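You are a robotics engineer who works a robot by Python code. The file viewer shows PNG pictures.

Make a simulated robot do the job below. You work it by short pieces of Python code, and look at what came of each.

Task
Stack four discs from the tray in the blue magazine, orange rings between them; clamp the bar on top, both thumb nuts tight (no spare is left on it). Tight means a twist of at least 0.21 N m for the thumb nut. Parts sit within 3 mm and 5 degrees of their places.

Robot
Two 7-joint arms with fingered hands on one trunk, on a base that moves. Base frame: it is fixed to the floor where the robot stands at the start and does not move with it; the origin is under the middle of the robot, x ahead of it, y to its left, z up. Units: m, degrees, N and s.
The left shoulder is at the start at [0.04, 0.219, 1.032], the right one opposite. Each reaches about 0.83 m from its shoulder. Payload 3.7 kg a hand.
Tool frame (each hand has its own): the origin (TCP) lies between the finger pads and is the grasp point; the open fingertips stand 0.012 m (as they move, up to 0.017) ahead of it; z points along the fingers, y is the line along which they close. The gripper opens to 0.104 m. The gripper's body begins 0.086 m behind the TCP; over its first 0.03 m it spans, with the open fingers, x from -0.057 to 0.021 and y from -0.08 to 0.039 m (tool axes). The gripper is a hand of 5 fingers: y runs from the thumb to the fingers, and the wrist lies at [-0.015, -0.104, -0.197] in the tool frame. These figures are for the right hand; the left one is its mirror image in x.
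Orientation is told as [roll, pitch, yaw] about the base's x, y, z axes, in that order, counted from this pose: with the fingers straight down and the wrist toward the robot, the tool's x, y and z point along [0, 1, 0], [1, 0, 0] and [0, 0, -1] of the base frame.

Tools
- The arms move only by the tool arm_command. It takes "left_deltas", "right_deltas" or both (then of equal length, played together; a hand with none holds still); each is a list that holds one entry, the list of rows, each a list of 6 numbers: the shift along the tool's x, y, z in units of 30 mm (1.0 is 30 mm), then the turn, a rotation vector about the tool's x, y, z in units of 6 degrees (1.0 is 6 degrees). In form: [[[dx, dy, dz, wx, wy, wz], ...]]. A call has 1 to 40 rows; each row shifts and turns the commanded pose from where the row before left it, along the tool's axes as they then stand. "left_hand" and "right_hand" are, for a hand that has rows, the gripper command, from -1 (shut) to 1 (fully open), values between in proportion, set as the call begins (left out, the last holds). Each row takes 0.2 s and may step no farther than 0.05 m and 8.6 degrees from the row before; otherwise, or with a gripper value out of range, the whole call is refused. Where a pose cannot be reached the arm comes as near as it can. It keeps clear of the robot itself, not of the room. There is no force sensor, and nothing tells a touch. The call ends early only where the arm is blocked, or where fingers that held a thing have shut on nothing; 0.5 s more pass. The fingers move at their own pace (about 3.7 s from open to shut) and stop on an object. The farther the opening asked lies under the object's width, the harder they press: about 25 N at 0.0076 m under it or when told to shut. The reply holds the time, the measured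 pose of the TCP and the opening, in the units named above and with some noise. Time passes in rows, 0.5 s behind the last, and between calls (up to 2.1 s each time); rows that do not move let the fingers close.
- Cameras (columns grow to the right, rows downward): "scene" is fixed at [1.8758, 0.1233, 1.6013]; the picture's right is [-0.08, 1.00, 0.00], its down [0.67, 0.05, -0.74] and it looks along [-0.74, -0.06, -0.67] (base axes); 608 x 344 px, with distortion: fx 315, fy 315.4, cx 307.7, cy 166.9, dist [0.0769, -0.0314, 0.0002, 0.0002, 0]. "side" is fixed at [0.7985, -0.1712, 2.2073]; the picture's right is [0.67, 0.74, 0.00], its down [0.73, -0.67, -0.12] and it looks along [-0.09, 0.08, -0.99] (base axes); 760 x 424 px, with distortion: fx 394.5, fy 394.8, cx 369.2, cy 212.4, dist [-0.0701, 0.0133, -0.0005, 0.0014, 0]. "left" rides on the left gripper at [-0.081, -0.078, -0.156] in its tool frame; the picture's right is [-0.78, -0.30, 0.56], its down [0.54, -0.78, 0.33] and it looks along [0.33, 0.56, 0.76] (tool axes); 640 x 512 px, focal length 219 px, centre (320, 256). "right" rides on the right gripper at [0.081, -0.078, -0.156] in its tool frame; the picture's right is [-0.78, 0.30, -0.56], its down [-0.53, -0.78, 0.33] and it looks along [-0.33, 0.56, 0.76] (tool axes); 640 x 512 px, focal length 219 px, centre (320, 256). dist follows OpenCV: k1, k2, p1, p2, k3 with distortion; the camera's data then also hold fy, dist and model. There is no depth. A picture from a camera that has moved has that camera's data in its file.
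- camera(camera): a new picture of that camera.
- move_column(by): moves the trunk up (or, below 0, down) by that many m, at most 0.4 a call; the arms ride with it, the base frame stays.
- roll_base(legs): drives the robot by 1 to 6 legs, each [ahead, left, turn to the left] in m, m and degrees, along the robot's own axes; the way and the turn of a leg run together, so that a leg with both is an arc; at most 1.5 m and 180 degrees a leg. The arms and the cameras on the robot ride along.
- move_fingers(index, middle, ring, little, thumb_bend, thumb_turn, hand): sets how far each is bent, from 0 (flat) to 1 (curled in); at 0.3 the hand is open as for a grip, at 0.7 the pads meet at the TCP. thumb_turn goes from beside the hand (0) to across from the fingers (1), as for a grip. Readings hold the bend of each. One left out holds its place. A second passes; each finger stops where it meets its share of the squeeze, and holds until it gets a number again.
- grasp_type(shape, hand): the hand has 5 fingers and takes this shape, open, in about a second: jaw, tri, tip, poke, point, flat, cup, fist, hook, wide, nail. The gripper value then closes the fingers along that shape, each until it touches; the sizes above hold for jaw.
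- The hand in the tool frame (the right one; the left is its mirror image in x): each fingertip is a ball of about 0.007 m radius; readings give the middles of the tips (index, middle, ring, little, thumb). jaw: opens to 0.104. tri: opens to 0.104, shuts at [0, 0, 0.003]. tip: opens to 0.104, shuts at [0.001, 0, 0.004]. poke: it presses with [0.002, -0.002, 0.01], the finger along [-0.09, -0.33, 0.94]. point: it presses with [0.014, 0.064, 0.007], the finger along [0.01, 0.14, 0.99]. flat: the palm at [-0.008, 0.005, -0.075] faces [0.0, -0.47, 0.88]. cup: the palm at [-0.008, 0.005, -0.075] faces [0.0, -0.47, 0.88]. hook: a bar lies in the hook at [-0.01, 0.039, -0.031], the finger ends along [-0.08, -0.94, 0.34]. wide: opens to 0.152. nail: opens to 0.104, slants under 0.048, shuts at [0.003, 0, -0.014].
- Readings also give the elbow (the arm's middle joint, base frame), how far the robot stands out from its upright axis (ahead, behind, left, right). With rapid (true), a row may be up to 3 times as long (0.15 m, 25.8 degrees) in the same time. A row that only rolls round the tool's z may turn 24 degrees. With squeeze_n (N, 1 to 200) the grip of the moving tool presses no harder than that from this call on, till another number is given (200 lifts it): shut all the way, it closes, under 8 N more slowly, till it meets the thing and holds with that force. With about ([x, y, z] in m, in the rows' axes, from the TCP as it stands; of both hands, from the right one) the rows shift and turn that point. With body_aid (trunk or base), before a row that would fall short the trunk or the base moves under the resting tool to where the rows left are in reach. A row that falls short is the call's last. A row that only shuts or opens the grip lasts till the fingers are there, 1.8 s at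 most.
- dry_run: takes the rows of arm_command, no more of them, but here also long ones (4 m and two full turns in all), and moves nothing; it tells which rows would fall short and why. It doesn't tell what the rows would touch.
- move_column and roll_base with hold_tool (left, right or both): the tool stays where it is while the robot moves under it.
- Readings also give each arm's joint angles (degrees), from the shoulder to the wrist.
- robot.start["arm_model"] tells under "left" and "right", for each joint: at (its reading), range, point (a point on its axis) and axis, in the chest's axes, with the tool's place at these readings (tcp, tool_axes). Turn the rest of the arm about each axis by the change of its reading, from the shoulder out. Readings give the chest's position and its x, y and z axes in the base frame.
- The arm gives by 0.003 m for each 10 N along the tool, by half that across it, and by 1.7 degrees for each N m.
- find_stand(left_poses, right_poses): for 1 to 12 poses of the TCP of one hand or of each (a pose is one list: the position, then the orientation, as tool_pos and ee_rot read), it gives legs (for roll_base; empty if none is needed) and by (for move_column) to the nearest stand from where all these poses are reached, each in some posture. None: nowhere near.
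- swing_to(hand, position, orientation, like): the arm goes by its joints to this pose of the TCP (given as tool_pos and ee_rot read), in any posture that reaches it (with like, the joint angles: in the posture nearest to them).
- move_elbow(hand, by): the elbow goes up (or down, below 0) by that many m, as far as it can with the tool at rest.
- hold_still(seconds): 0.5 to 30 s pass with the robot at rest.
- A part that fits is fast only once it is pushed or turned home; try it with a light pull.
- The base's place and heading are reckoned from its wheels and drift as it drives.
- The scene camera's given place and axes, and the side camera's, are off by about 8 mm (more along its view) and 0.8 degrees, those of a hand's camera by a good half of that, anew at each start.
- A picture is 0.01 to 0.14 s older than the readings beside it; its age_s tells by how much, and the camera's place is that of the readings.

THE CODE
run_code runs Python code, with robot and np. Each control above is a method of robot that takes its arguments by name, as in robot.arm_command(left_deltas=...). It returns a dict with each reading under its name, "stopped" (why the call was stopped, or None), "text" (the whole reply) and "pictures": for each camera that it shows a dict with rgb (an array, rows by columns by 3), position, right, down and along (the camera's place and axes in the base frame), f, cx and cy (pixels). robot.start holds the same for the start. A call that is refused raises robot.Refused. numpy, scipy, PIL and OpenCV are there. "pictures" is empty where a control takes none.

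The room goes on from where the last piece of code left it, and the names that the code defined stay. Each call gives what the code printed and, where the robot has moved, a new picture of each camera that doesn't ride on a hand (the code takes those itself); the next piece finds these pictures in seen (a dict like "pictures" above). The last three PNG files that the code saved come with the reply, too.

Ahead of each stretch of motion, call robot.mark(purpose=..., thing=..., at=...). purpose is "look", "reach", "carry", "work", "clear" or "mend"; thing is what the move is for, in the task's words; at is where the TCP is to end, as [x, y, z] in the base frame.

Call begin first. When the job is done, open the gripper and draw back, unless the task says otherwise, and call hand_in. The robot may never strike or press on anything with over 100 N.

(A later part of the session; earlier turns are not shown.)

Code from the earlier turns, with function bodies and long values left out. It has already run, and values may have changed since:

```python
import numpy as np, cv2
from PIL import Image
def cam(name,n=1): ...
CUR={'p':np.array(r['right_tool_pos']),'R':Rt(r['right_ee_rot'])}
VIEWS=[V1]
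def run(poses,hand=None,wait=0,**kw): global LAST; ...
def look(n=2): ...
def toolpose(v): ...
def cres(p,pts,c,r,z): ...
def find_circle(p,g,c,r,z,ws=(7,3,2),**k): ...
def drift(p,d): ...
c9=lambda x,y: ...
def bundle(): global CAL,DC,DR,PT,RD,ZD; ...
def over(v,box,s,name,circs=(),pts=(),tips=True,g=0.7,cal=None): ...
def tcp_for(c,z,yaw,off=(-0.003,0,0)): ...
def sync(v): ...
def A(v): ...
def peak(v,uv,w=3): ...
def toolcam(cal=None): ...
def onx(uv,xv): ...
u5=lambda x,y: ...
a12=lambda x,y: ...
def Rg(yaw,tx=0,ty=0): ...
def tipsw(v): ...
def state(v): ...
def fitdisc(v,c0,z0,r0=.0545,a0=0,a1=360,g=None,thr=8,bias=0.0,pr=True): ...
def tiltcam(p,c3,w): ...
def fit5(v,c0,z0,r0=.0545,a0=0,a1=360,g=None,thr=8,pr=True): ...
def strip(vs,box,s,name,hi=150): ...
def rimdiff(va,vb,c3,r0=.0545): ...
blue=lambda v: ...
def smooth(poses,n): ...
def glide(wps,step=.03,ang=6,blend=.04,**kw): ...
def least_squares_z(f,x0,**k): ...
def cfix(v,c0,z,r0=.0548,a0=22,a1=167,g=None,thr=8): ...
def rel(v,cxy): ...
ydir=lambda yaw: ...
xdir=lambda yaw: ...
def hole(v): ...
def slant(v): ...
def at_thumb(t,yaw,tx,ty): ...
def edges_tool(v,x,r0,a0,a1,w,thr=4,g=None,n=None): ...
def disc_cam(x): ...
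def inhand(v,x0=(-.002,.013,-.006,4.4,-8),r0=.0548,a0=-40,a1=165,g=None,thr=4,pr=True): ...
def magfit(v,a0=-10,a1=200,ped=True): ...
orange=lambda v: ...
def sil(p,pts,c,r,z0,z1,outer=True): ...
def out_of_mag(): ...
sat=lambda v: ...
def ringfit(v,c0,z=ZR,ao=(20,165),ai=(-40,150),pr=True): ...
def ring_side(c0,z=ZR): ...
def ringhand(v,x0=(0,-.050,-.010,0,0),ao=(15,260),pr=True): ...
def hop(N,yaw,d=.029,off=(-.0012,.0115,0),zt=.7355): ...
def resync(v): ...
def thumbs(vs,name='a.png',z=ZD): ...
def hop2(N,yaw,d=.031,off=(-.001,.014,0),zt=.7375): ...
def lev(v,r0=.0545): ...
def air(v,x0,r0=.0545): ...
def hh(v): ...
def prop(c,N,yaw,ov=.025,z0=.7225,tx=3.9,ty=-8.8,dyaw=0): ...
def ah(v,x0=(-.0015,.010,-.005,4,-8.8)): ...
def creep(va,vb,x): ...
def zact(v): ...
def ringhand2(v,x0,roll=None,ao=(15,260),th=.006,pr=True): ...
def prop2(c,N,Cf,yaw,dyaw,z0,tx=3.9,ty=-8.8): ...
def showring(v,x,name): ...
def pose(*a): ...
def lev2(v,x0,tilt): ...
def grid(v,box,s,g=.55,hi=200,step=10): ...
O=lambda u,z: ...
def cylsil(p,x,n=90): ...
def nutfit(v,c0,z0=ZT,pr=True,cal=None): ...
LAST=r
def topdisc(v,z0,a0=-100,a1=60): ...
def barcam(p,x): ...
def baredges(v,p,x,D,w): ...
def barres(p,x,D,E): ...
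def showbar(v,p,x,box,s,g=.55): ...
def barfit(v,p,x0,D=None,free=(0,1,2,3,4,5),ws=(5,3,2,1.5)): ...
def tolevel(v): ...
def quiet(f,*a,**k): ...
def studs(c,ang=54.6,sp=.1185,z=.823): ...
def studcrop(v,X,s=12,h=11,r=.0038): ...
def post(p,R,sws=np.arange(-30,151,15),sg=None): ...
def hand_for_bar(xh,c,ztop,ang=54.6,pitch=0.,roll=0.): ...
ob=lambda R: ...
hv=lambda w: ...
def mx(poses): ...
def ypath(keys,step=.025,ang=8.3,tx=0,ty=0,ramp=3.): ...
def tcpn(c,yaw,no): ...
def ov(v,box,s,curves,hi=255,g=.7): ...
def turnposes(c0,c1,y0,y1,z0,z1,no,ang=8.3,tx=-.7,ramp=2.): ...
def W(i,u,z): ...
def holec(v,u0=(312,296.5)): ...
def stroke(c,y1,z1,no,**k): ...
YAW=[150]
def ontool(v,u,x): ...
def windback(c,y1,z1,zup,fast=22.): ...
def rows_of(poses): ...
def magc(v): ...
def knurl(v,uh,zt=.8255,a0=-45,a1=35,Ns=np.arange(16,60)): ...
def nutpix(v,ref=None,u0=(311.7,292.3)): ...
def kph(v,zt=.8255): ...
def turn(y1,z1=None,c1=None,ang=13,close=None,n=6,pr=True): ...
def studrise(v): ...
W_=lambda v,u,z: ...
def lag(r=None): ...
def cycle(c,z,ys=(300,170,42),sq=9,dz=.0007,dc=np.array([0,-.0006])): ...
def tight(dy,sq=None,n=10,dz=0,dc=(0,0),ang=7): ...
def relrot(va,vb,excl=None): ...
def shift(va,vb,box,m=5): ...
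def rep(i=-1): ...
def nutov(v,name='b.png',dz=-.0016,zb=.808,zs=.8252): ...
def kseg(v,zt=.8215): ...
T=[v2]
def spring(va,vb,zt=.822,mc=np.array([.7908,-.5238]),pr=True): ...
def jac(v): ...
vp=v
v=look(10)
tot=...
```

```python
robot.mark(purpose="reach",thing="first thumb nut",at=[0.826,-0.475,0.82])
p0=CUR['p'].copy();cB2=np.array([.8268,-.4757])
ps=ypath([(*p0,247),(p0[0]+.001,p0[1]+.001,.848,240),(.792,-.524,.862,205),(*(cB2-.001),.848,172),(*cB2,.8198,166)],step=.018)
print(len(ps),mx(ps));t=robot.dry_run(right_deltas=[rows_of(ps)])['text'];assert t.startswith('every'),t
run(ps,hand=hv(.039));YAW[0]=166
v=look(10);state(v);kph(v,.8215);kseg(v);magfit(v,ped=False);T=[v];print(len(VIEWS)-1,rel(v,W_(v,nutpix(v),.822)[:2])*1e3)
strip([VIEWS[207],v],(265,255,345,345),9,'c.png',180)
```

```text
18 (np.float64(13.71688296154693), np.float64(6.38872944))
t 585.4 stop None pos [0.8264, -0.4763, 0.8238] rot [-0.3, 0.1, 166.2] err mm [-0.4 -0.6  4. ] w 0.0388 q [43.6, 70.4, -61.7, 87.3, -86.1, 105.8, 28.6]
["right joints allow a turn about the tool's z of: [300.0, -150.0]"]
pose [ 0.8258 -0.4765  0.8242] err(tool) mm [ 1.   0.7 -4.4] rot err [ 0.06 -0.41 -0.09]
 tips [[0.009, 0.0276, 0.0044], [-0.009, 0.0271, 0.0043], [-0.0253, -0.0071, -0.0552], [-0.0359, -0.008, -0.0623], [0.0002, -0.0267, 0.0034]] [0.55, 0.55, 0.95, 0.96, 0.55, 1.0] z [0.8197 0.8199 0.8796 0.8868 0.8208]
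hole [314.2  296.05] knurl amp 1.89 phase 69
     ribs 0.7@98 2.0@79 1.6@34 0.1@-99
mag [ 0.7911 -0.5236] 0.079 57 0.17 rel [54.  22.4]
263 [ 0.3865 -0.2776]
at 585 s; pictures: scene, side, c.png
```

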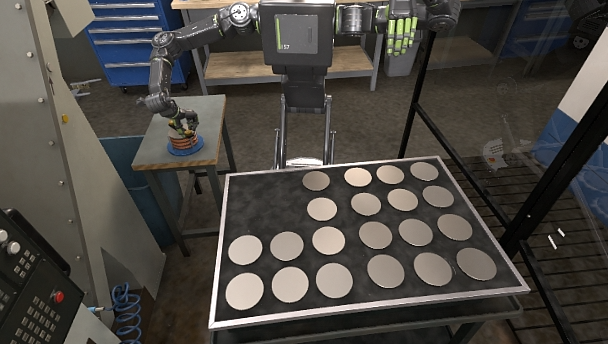

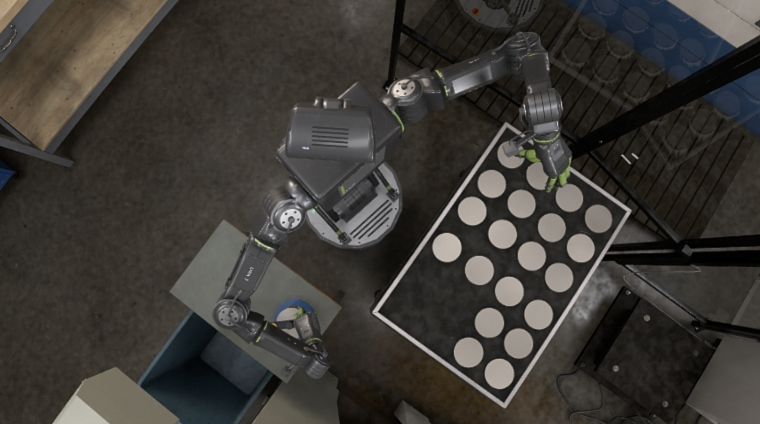

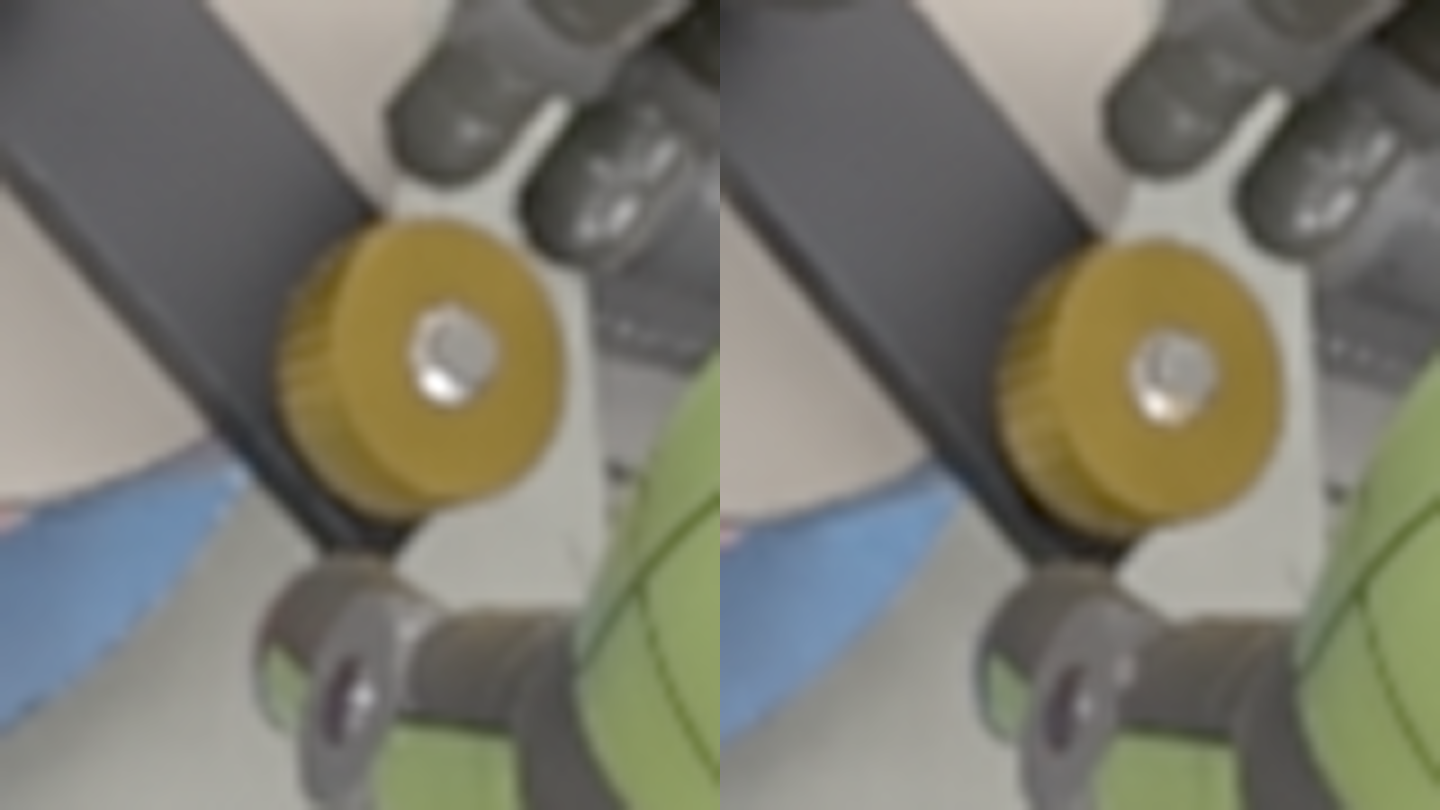

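```python
robot.mark(purpose="work",thing="first thumb nut",at=[0.826,-0.475,0.82])
p0=CUR['p'].copy();R_=CUR['R'].copy()
run([(p0+[0,0,-.0028],R_),(p0+[0,0,-.004],R_)])
run([],hand=-1,wait=3,squeeze_n=25)
v=look(10);state(v);kph(v,.8215);kseg(v);T.append(v);tot=relrot(T[-2],T[-1])[0];print('lag',tot[:3].round(2))
for k in range(4):
    v=tight(4,dc=-.0008*xdir(YAW[0])[:2]);kseg(v);tot+=relrot(T[-2],T[-1])[0];print('     wrist',tot[:3].round(2))
    if lag()<-2.5 or LAST['right_gripper_width']<.012: break
strip(T[-4:],(285,265,340,340),7,'c.png',180)
```

```text
t 586.1 stop None pos [0.8244, -0.477, 0.8187] rot [-0.3, 0.0, 166.1] err mm [-2.4 -1.3  2.9] w 0.0388 q [43.2, 70.2, -61.9, 87.0, -86.3, 105.3, 28.5]
["right joints allow a turn about the tool's z of: [300.0, -150.0]"]
t 588.0 stop None pos [0.825, -0.4747, 0.8188] rot [-0.4, -0.1, 165.8] err mm [-1.8  1.   3. ] w 0.0181 q [43.2, 70.1, -61.9, 86.8, -86.1, 105.4, 28.5]
["right joints allow a turn about the tool's z of: [300.0, -150.0]"]
pose [ 0.8248 -0.4758  0.8187] err(tool) mm [ 0.6  1.9 -2.9] rot err [-0.15 -0.45  0.19]
 tips [[0.0081, 0.0183, 0.005], [-0.0093, 0.0146, 0.0035], [-0.0248, -0.0069, -0.0621], [-0.0362, -0.007, -0.0679], [0.0007, -0.0188, 0.003]] [0.61, 0.65, 1.0, 1.0, 0.61, 1.0] z [0.8137 0.8154 0.881  0.8869 0.8157]
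hole [315.95  294.925] knurl amp 1.57 phase 37
     ribs 0.3@-56 1.6@23 1.2@29 0.4@92
lag [-0.16 -0.06  0.22]
t 588.9 stop None pos [0.8234, -0.4757, 0.8187] rot [-0.2, -0.1, 161.8] err mm [-3.6 -0.8  2.9] w 0.0177 q [42.8, 70.5, -61.3, 86.0, -84.4, 104.4, 31.3]
["right joints allow a turn about the tool's z of: [300.0, -150.0]"]
pose [ 0.8256 -0.4766  0.8197] err(tool) mm [ 2.1  0.8 -3.9] rot err [-0.04 -0.18  0.24]
 tips [[0.0079, 0.0165, 0.0038], [-0.0093, 0.0147, 0.004], [-0.0245, -0.0045, -0.0641], [-0.0368, -0.0057, -0.0704], [-0.001, -0.0182, 0.0029]] [0.62, 0.64, 1.0, 1.0, 0.62, 1.0] z [0.8159 0.8157 0.8839 0.8902 0.8168]
265 yaw 162 lag 0.3
hole [316.45  295.175] knurl amp 2.06 phase 54
     ribs 0.1@-57 2.6@72 2.1@-8 0.3@-129
     wrist [-0.31  0.36 -0.08]
t 589.7 stop None pos [0.8234, -0.4758, 0.8186] rot [-0.2, -0.2, 158.0] err mm [-3.8 -1.6  2.8] w 0.0173 q [42.4, 70.7, -60.8, 85.0, -82.6, 103.6, 33.4]
["right joints allow a turn about the tool's z of: [290.0, -160.0]"]
pose [ 0.8254 -0.4764  0.8196] err(tool) mm [ 2.8  0.8 -3.8] rot err [-0.36 -0.27  0.02]
 tips [[0.0092, 0.0159, 0.0042], [-0.0093, 0.0147, 0.004], [-0.0245, -0.0045, -0.0641], [-0.0368, -0.0057, -0.0704], [-0.0015, -0.0182, 0.002]] [0.63, 0.64, 1.0, 1.0, 0.62, 1.0] z [0.8154 0.8157 0.8837 0.8901 0.8175]
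266 yaw 158 lag 1.5
hole [316.825 295.175] knurl amp 1.95 phase 59
     ribs 0.3@53 2.1@73 2.1@11 0.6@-83
     wrist [-0.45  0.24 -0.26]
t 590.3 stop None pos [0.8238, -0.4758, 0.8185] rot [-0.3, -0.2, 154.4] err mm [-3.7 -2.4  2.7] w 0.0172 q [42.0, 71.0, -60.4, 84.3, -81.0, 102.6, 35.6]
["right joints allow a turn about the tool's z of: [290.0, -160.0]"]
pose [ 0.8242 -0.4749  0.8193] err(tool) mm [ 2.7  2.4 -3.5] rot err [-0.3  -0.31 -0.41]
 tips [[0.0092, 0.0159, 0.0042], [-0.0085, 0.0159, 0.0037], [-0.0252, -0.004, -0.0655], [-0.0368, -0.0057, -0.0704], [-0.0015, -0.0182, 0.002]] [0.63, 0.64, 1.0, 1.0, 0.62, 1.0] z [0.8152 0.8158 0.885  0.8899 0.8173]
267 yaw 154 lag 1.8
hole [316.7 294.8] knurl amp 1.64 phase 66
     ribs 0.3@-63 1.4@57 1.7@55 0.8@-26
     wrist [-0.17  0.26 -0.9 ]
t 591.1 stop None pos [0.8239, -0.4758, 0.8183] rot [-0.2, -0.2, 150.4] err mm [-4.  -3.1  2.5] w 0.0173 q [41.3, 71.5, -59.9, 83.8, -79.3, 101.2, 38.2]
["right joints allow a turn about the tool's z of: [290.0, -170.0]"]
pose [ 0.8255 -0.4761  0.8192] err(tool) mm [ 4.2  0.4 -3.4] rot err [-0.13 -0.12 -0.42]
 tips [[0.0101, 0.0156, 0.0037], [-0.0102, 0.0162, 0.0042], [-0.0252, -0.004, -0.0655], [-0.0368, -0.0057, -0.0704], [-0.0033, -0.018, 0.0025]] [0.63, 0.64, 1.0, 1.0, 0.62, 1.0] z [0.8156 0.8151 0.8848 0.8897 0.8167]
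268 yaw 150 lag 3.2
hole [316.95 294.8 ] knurl amp 1.94 phase 45
     ribs 0.3@80 1.6@51 1.9@23 0.8@-50
     wrist [-0.19  0.18 -0.5 ]
at 591 s; pictures: scene, side, c.png
```

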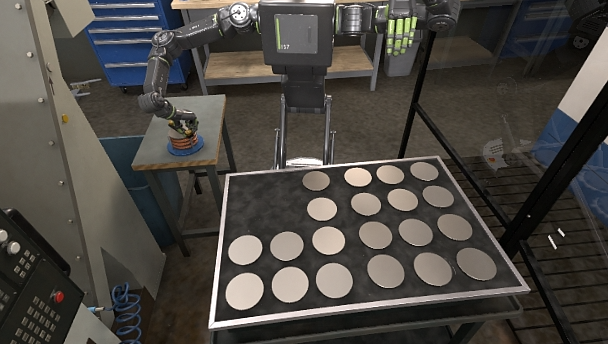

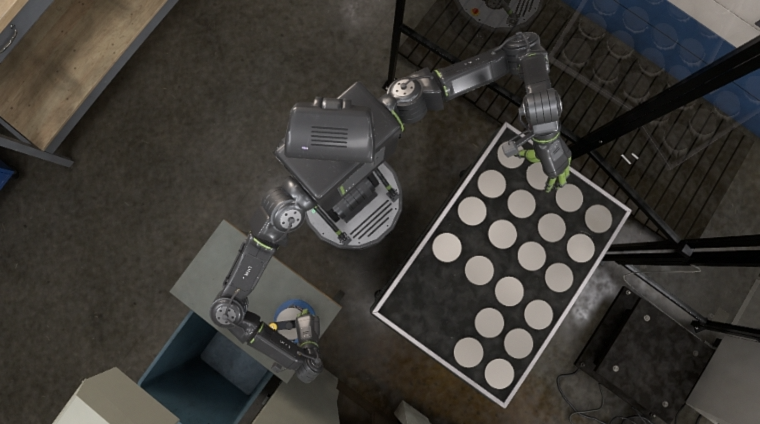

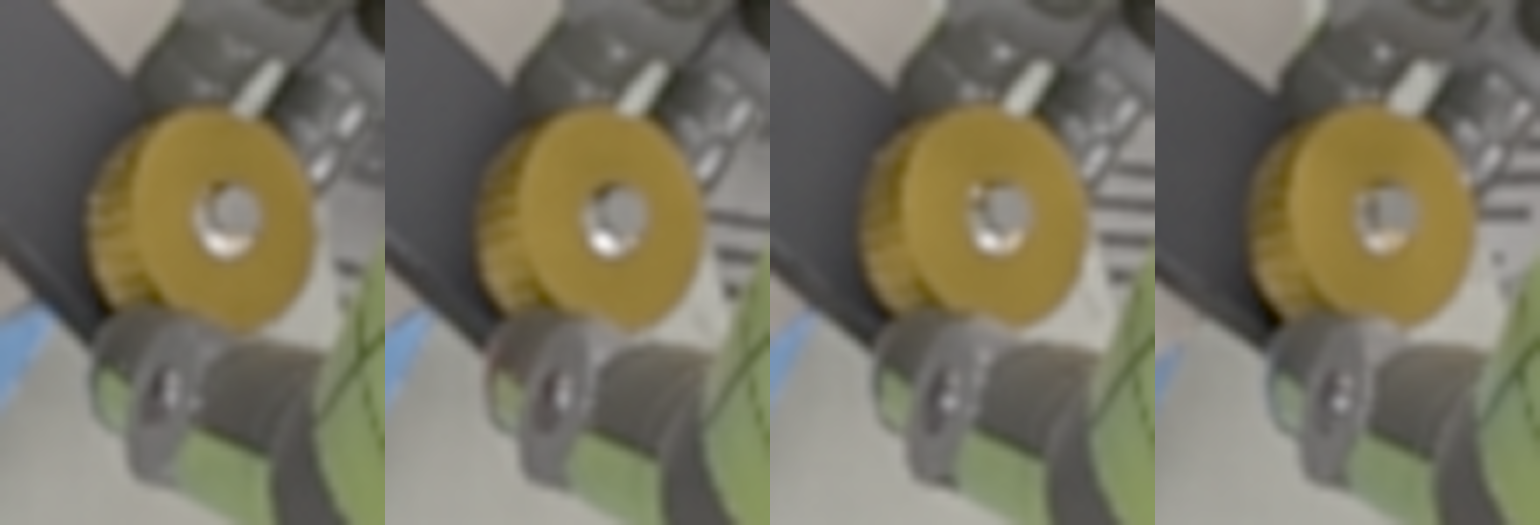

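```python
robot.mark(purpose="clear",thing="first thumb nut",at=[0.826,-0.475,0.821])
vp=v
run([(CUR['p']+.0025*xdir(YAW[0])+[0,0,.001],CUR['R'])],hand=hv(.040),wait=2)
v=look(10);state(v);print(len(VIEWS)-1);kph(v,.8215);kseg(v);magfit(v,ped=False)
spring(vp,v);J=jac(v);print(J.round(2));print('arm',J[:3,:4]@J[3,:4],'wrist',J[:3,4:]@J[3,4:])
Image.fromarray(grid(v,(100,150,360,390),4,hi=200,step=20)).save('b.png')
```

```text
t 592.2 stop None pos [0.8259, -0.4744, 0.8188] rot [-0.4, -0.1, 150.2] err mm [-0.7  0.5  2. ] w 0.0392 q [41.2, 71.9, -59.8, 83.9, -78.9, 100.9, 38.0]
["right joints allow a turn about the tool's z of: [290.0, -170.0]"]
pose [ 0.8253 -0.476   0.8196] err(tool) mm [ 1.7  0.6 -2.8] rot err [-0.08 -0.53 -0.26]
 tips [[0.0098, 0.0277, 0.0039], [-0.009, 0.0269, 0.0045], [-0.0251, -0.0059, -0.0597], [-0.0375, -0.0069, -0.0652], [-0.0017, -0.029, 0.0023]] [0.54, 0.54, 0.98, 0.98, 0.55, 1.0] z [0.8156 0.8152 0.8795 0.8851 0.8172]
269
hole [316.075 294.8  ] knurl amp 0.89 phase 46
     ribs 0.4@57 1.0@53 0.8@18 0.2@-70
mag [ 0.7906 -0.5237] 0.0789 56 0.23 rel [58.6  6.5]
rot deg [ 0.12 -0.29  0.21] shift mm [-0.1  0.4 -0.5] (nut only [-0.8  0.4  0. ] ) 685 105 0.073 dq [-0.1  0.4  0.1  0.1  0.4 -0.3 -0.2] dchest [1.5 1.  0.2]
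[[ 0.87  0.38  0.73 -0.04 -0.6  -0.79  0.  ]
 [-0.49  0.65 -0.65 -0.37 -0.73  0.49  0.6 ]
 [-0.01  0.66  0.23 -0.93  0.31 -0.37  0.8 ]
 [-0.19  0.47 -0.16 -0.22 -0.18  0.14  0.04]
 [-0.32 -0.09 -0.25  0.15  0.12  0.15  0.01]
 [-0.26 -0.17 -0.2  -0.05 -0.05 -0.09 -0.01]]
arm [-0.0963  0.5835  0.4746] wrist [ 0.0002  0.2176 -0.0779]
at 592 s; pictures: scene, side, b.png
```

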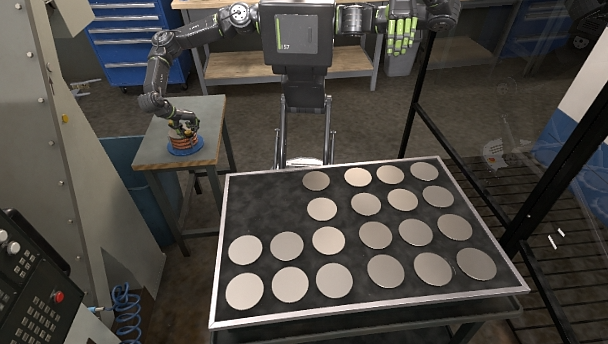

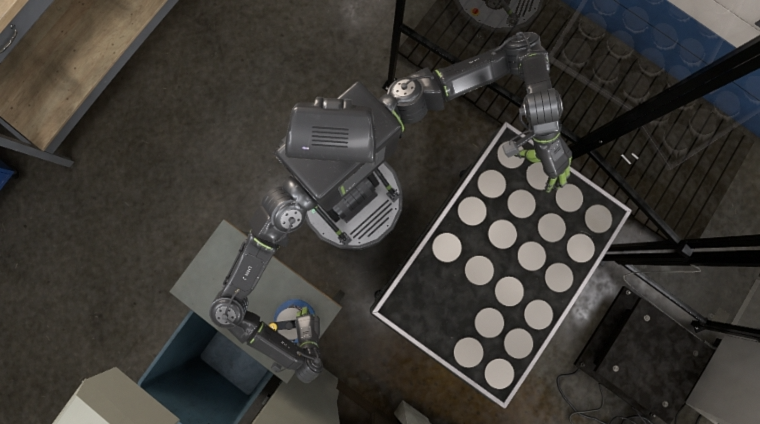

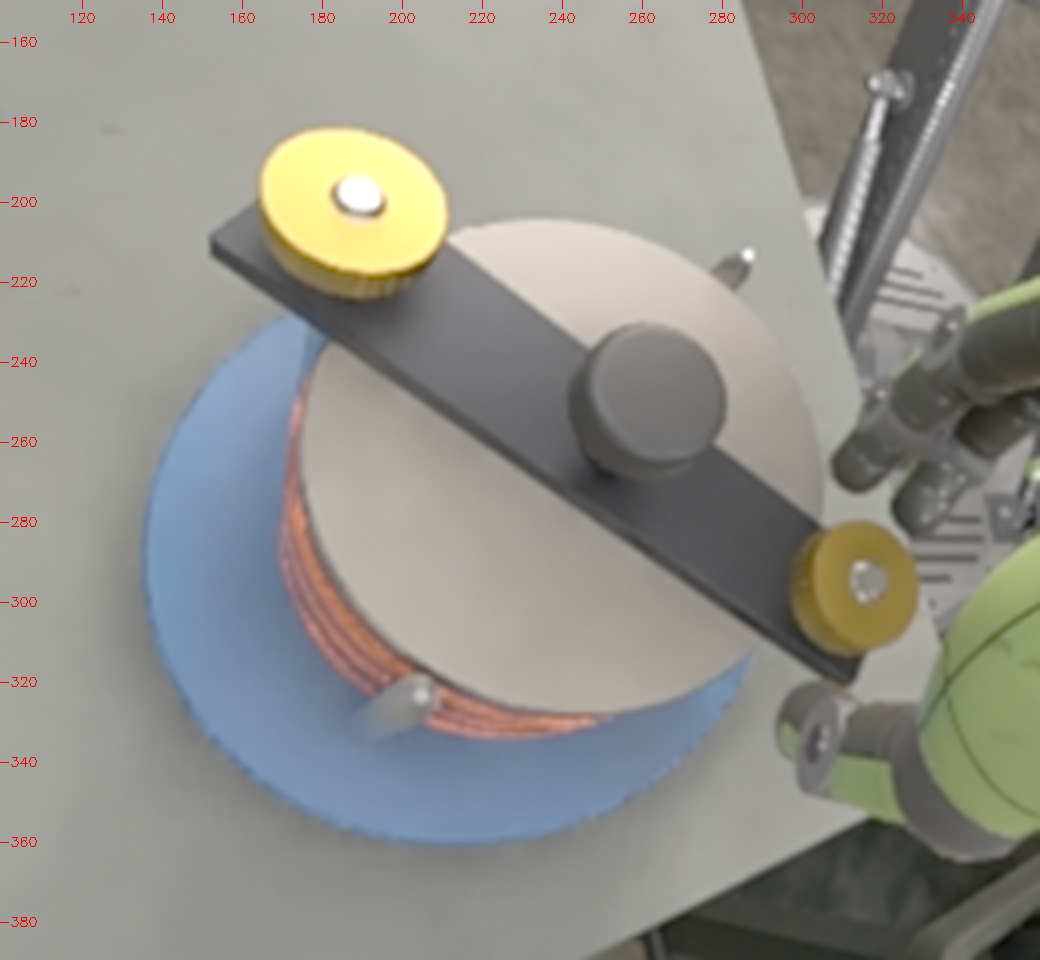

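```python
robot.mark(purpose="clear",thing="magazine",at=[0.84,-0.42,0.98])
p0=CUR['p'].copy()
ps=ypath([(*p0,150),(p0[0]+.001,p0[1]+.002,.885,146),(.84,-.42,.98,105)],step=.03)
t=robot.dry_run(right_deltas=[rows_of(ps)])['text'];assert t.startswith('every'),t
run(ps,hand=1);YAW[0]=105
v=look(6);state(v);magfit(v,ped=False);print(topdisc(v,.80) if 0 else '')
Image.fromarray(grid(v,(110,220,330,420),5,hi=220,step=20)).save('c.png')
vs_=cam('scene',8);vd_=cam('side',8)
Image.fromarray(np.hstack([grid(vs_,(155,108,215,163),13,hi=230),grid(vd_,(262,295,322,350),13,hi=230)])).save('a.png')
for i in(269,262,226): 
    m_=magfit(VIEWS[i],ped=False);r_=topdisc(VIEWS[i],.80)
```

```text
t 595.0 stop None pos [0.8384, -0.4196, 0.9817] rot [-0.2, 0.0, 105.0] err mm [-1.6  0.4  1.7] w 0.0977 q [48.4, 88.5, -49.7, 102.1, -54.3, 90.3, 87.7]
["right joints allow a turn about the tool's z of: [80.0, -190.0]"]
pose [ 0.8375 -0.4212  0.9834] err(tool) mm [ 2.7 -0.5 -3.4] rot err [-0.05 -0.14 -0.1 ]
 tips [[0.0088, 0.0543, 0.0034], [-0.0094, 0.0586, 0.004], [-0.0249, -0.0071, -0.0556], [-0.0359, -0.0081, -0.0622], [-0.0008, -0.0605, 0.0012]] [0.32, 0.3, 0.95, 0.96, 0.33, 0.97] z [0.98   0.9795 1.039  1.0457 0.9821]
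mag [ 0.7901 -0.524 ] 0.0783 62 0.21 rel [ 72.5 -86.9]

mag [ 0.7906 -0.5237] 0.0789 56 0.23 rel [58.6  6.5]
0.798 [ 0.7906 -0.5232] 0.0542 70 0.18
0.8 [ 0.7913 -0.5239] 0.0536 70 0.18
0.802 [ 0.792  -0.5246] 0.053 70 0.18
mag [ 0.7906 -0.5237] 0.0789 56 0.23 rel [58.6  6.5]
mag [ 0.7907 -0.5237] 0.0782 62 0.16 rel [ 13.  -59.3]
0.798 [ 0.7924 -0.5208] 0.056 58 0.36
0.8 [ 0.7931 -0.5209] 0.0554 59 0.37
0.802 [ 0.7914 -0.523 ] 0.053 67 0.33
mag [ 0.7907 -0.5237] 0.0782 62 0.16 rel [ 13.  -59.3]
mag [ 0.7903 -0.5226] 0.0787 55 0.15 rel [ 46.3 -33.2]
0.798 [ 0.7897 -0.5213] 0.0544 75 0.24
0.8 [ 0.7898 -0.5209] 0.0539 75 0.24
0.802 [ 0.79   -0.5204] 0.0534 75 0.24
mag [ 0.7903 -0.5226] 0.0787 55 0.15 rel [ 46.3 -33.2]
at 603 s; pictures: scene, side, c.png, a.png
```

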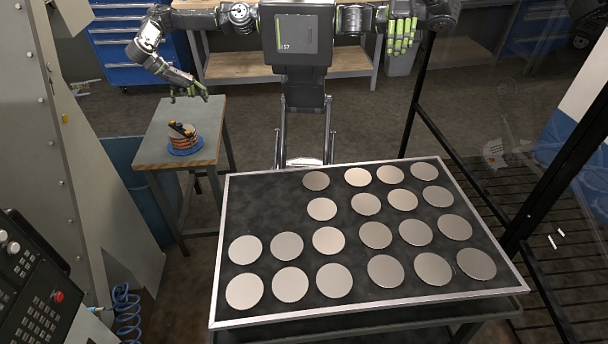

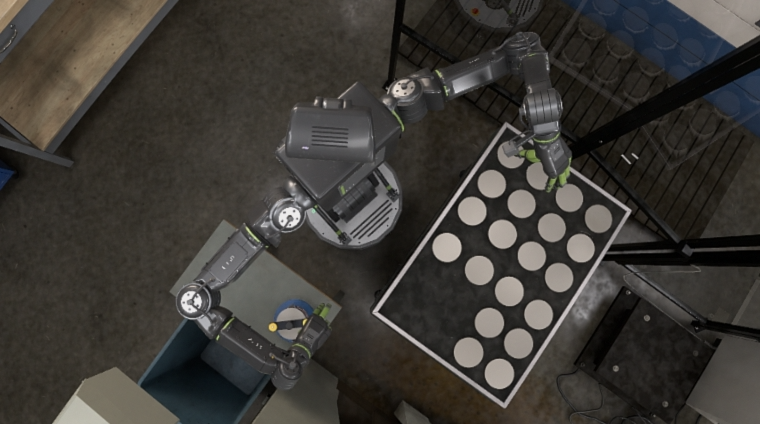

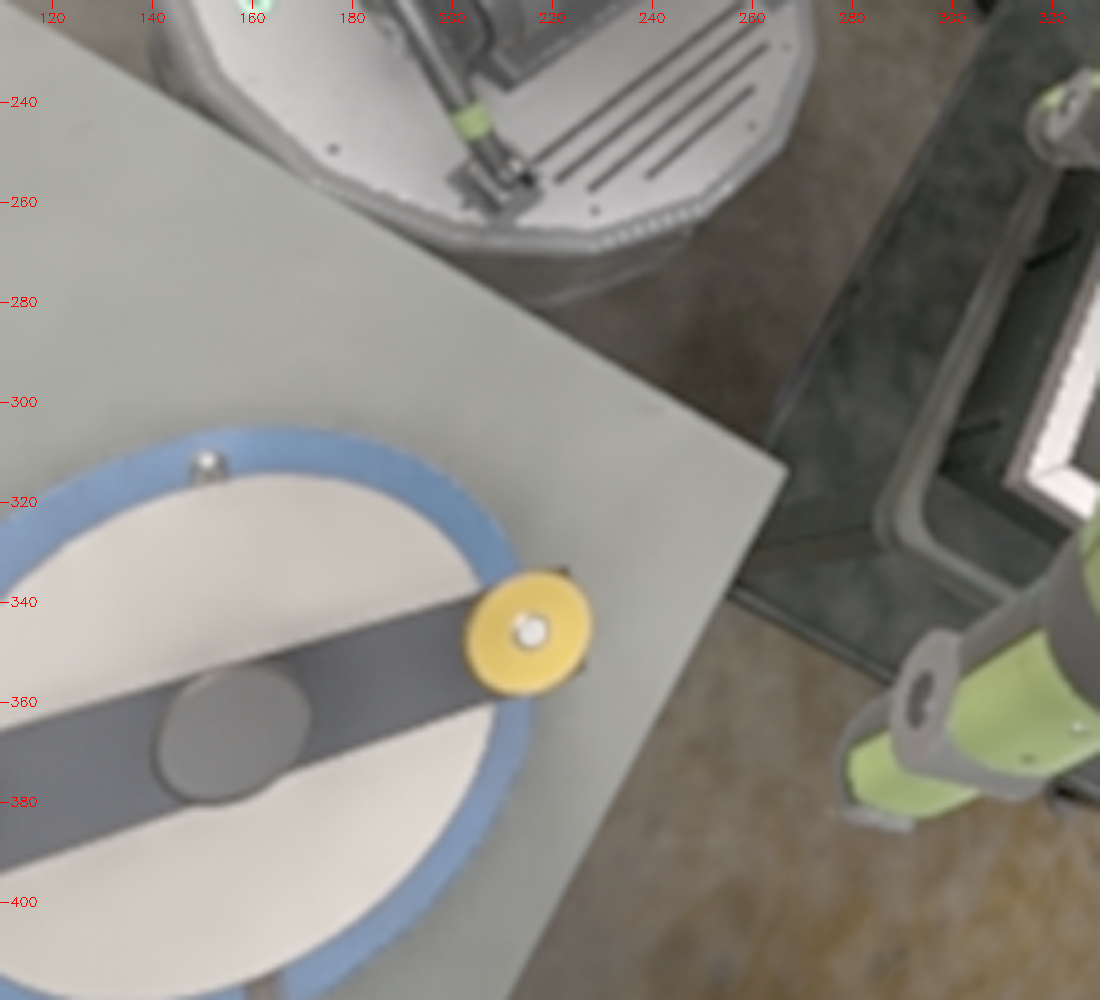

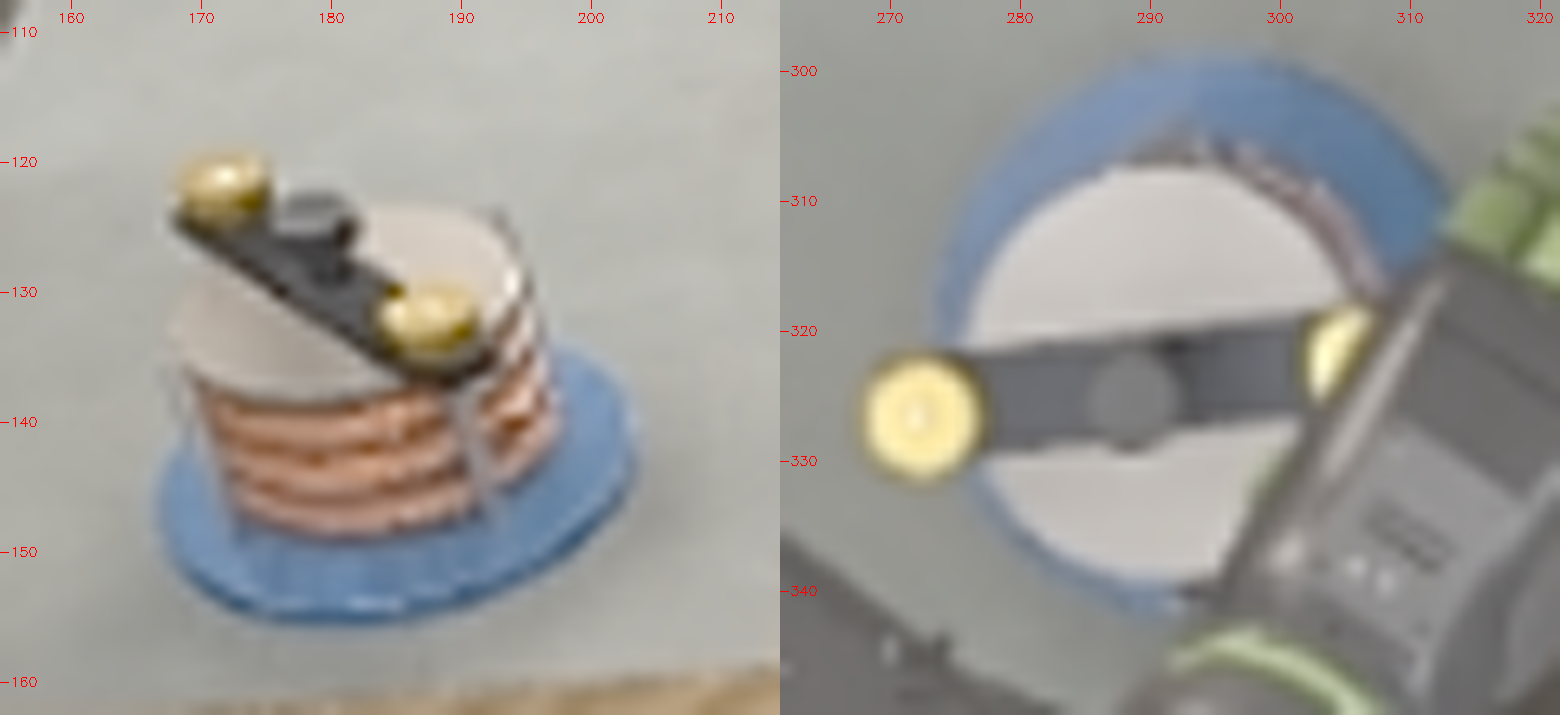

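Request:
hand_in()

```text
Handed in.
```

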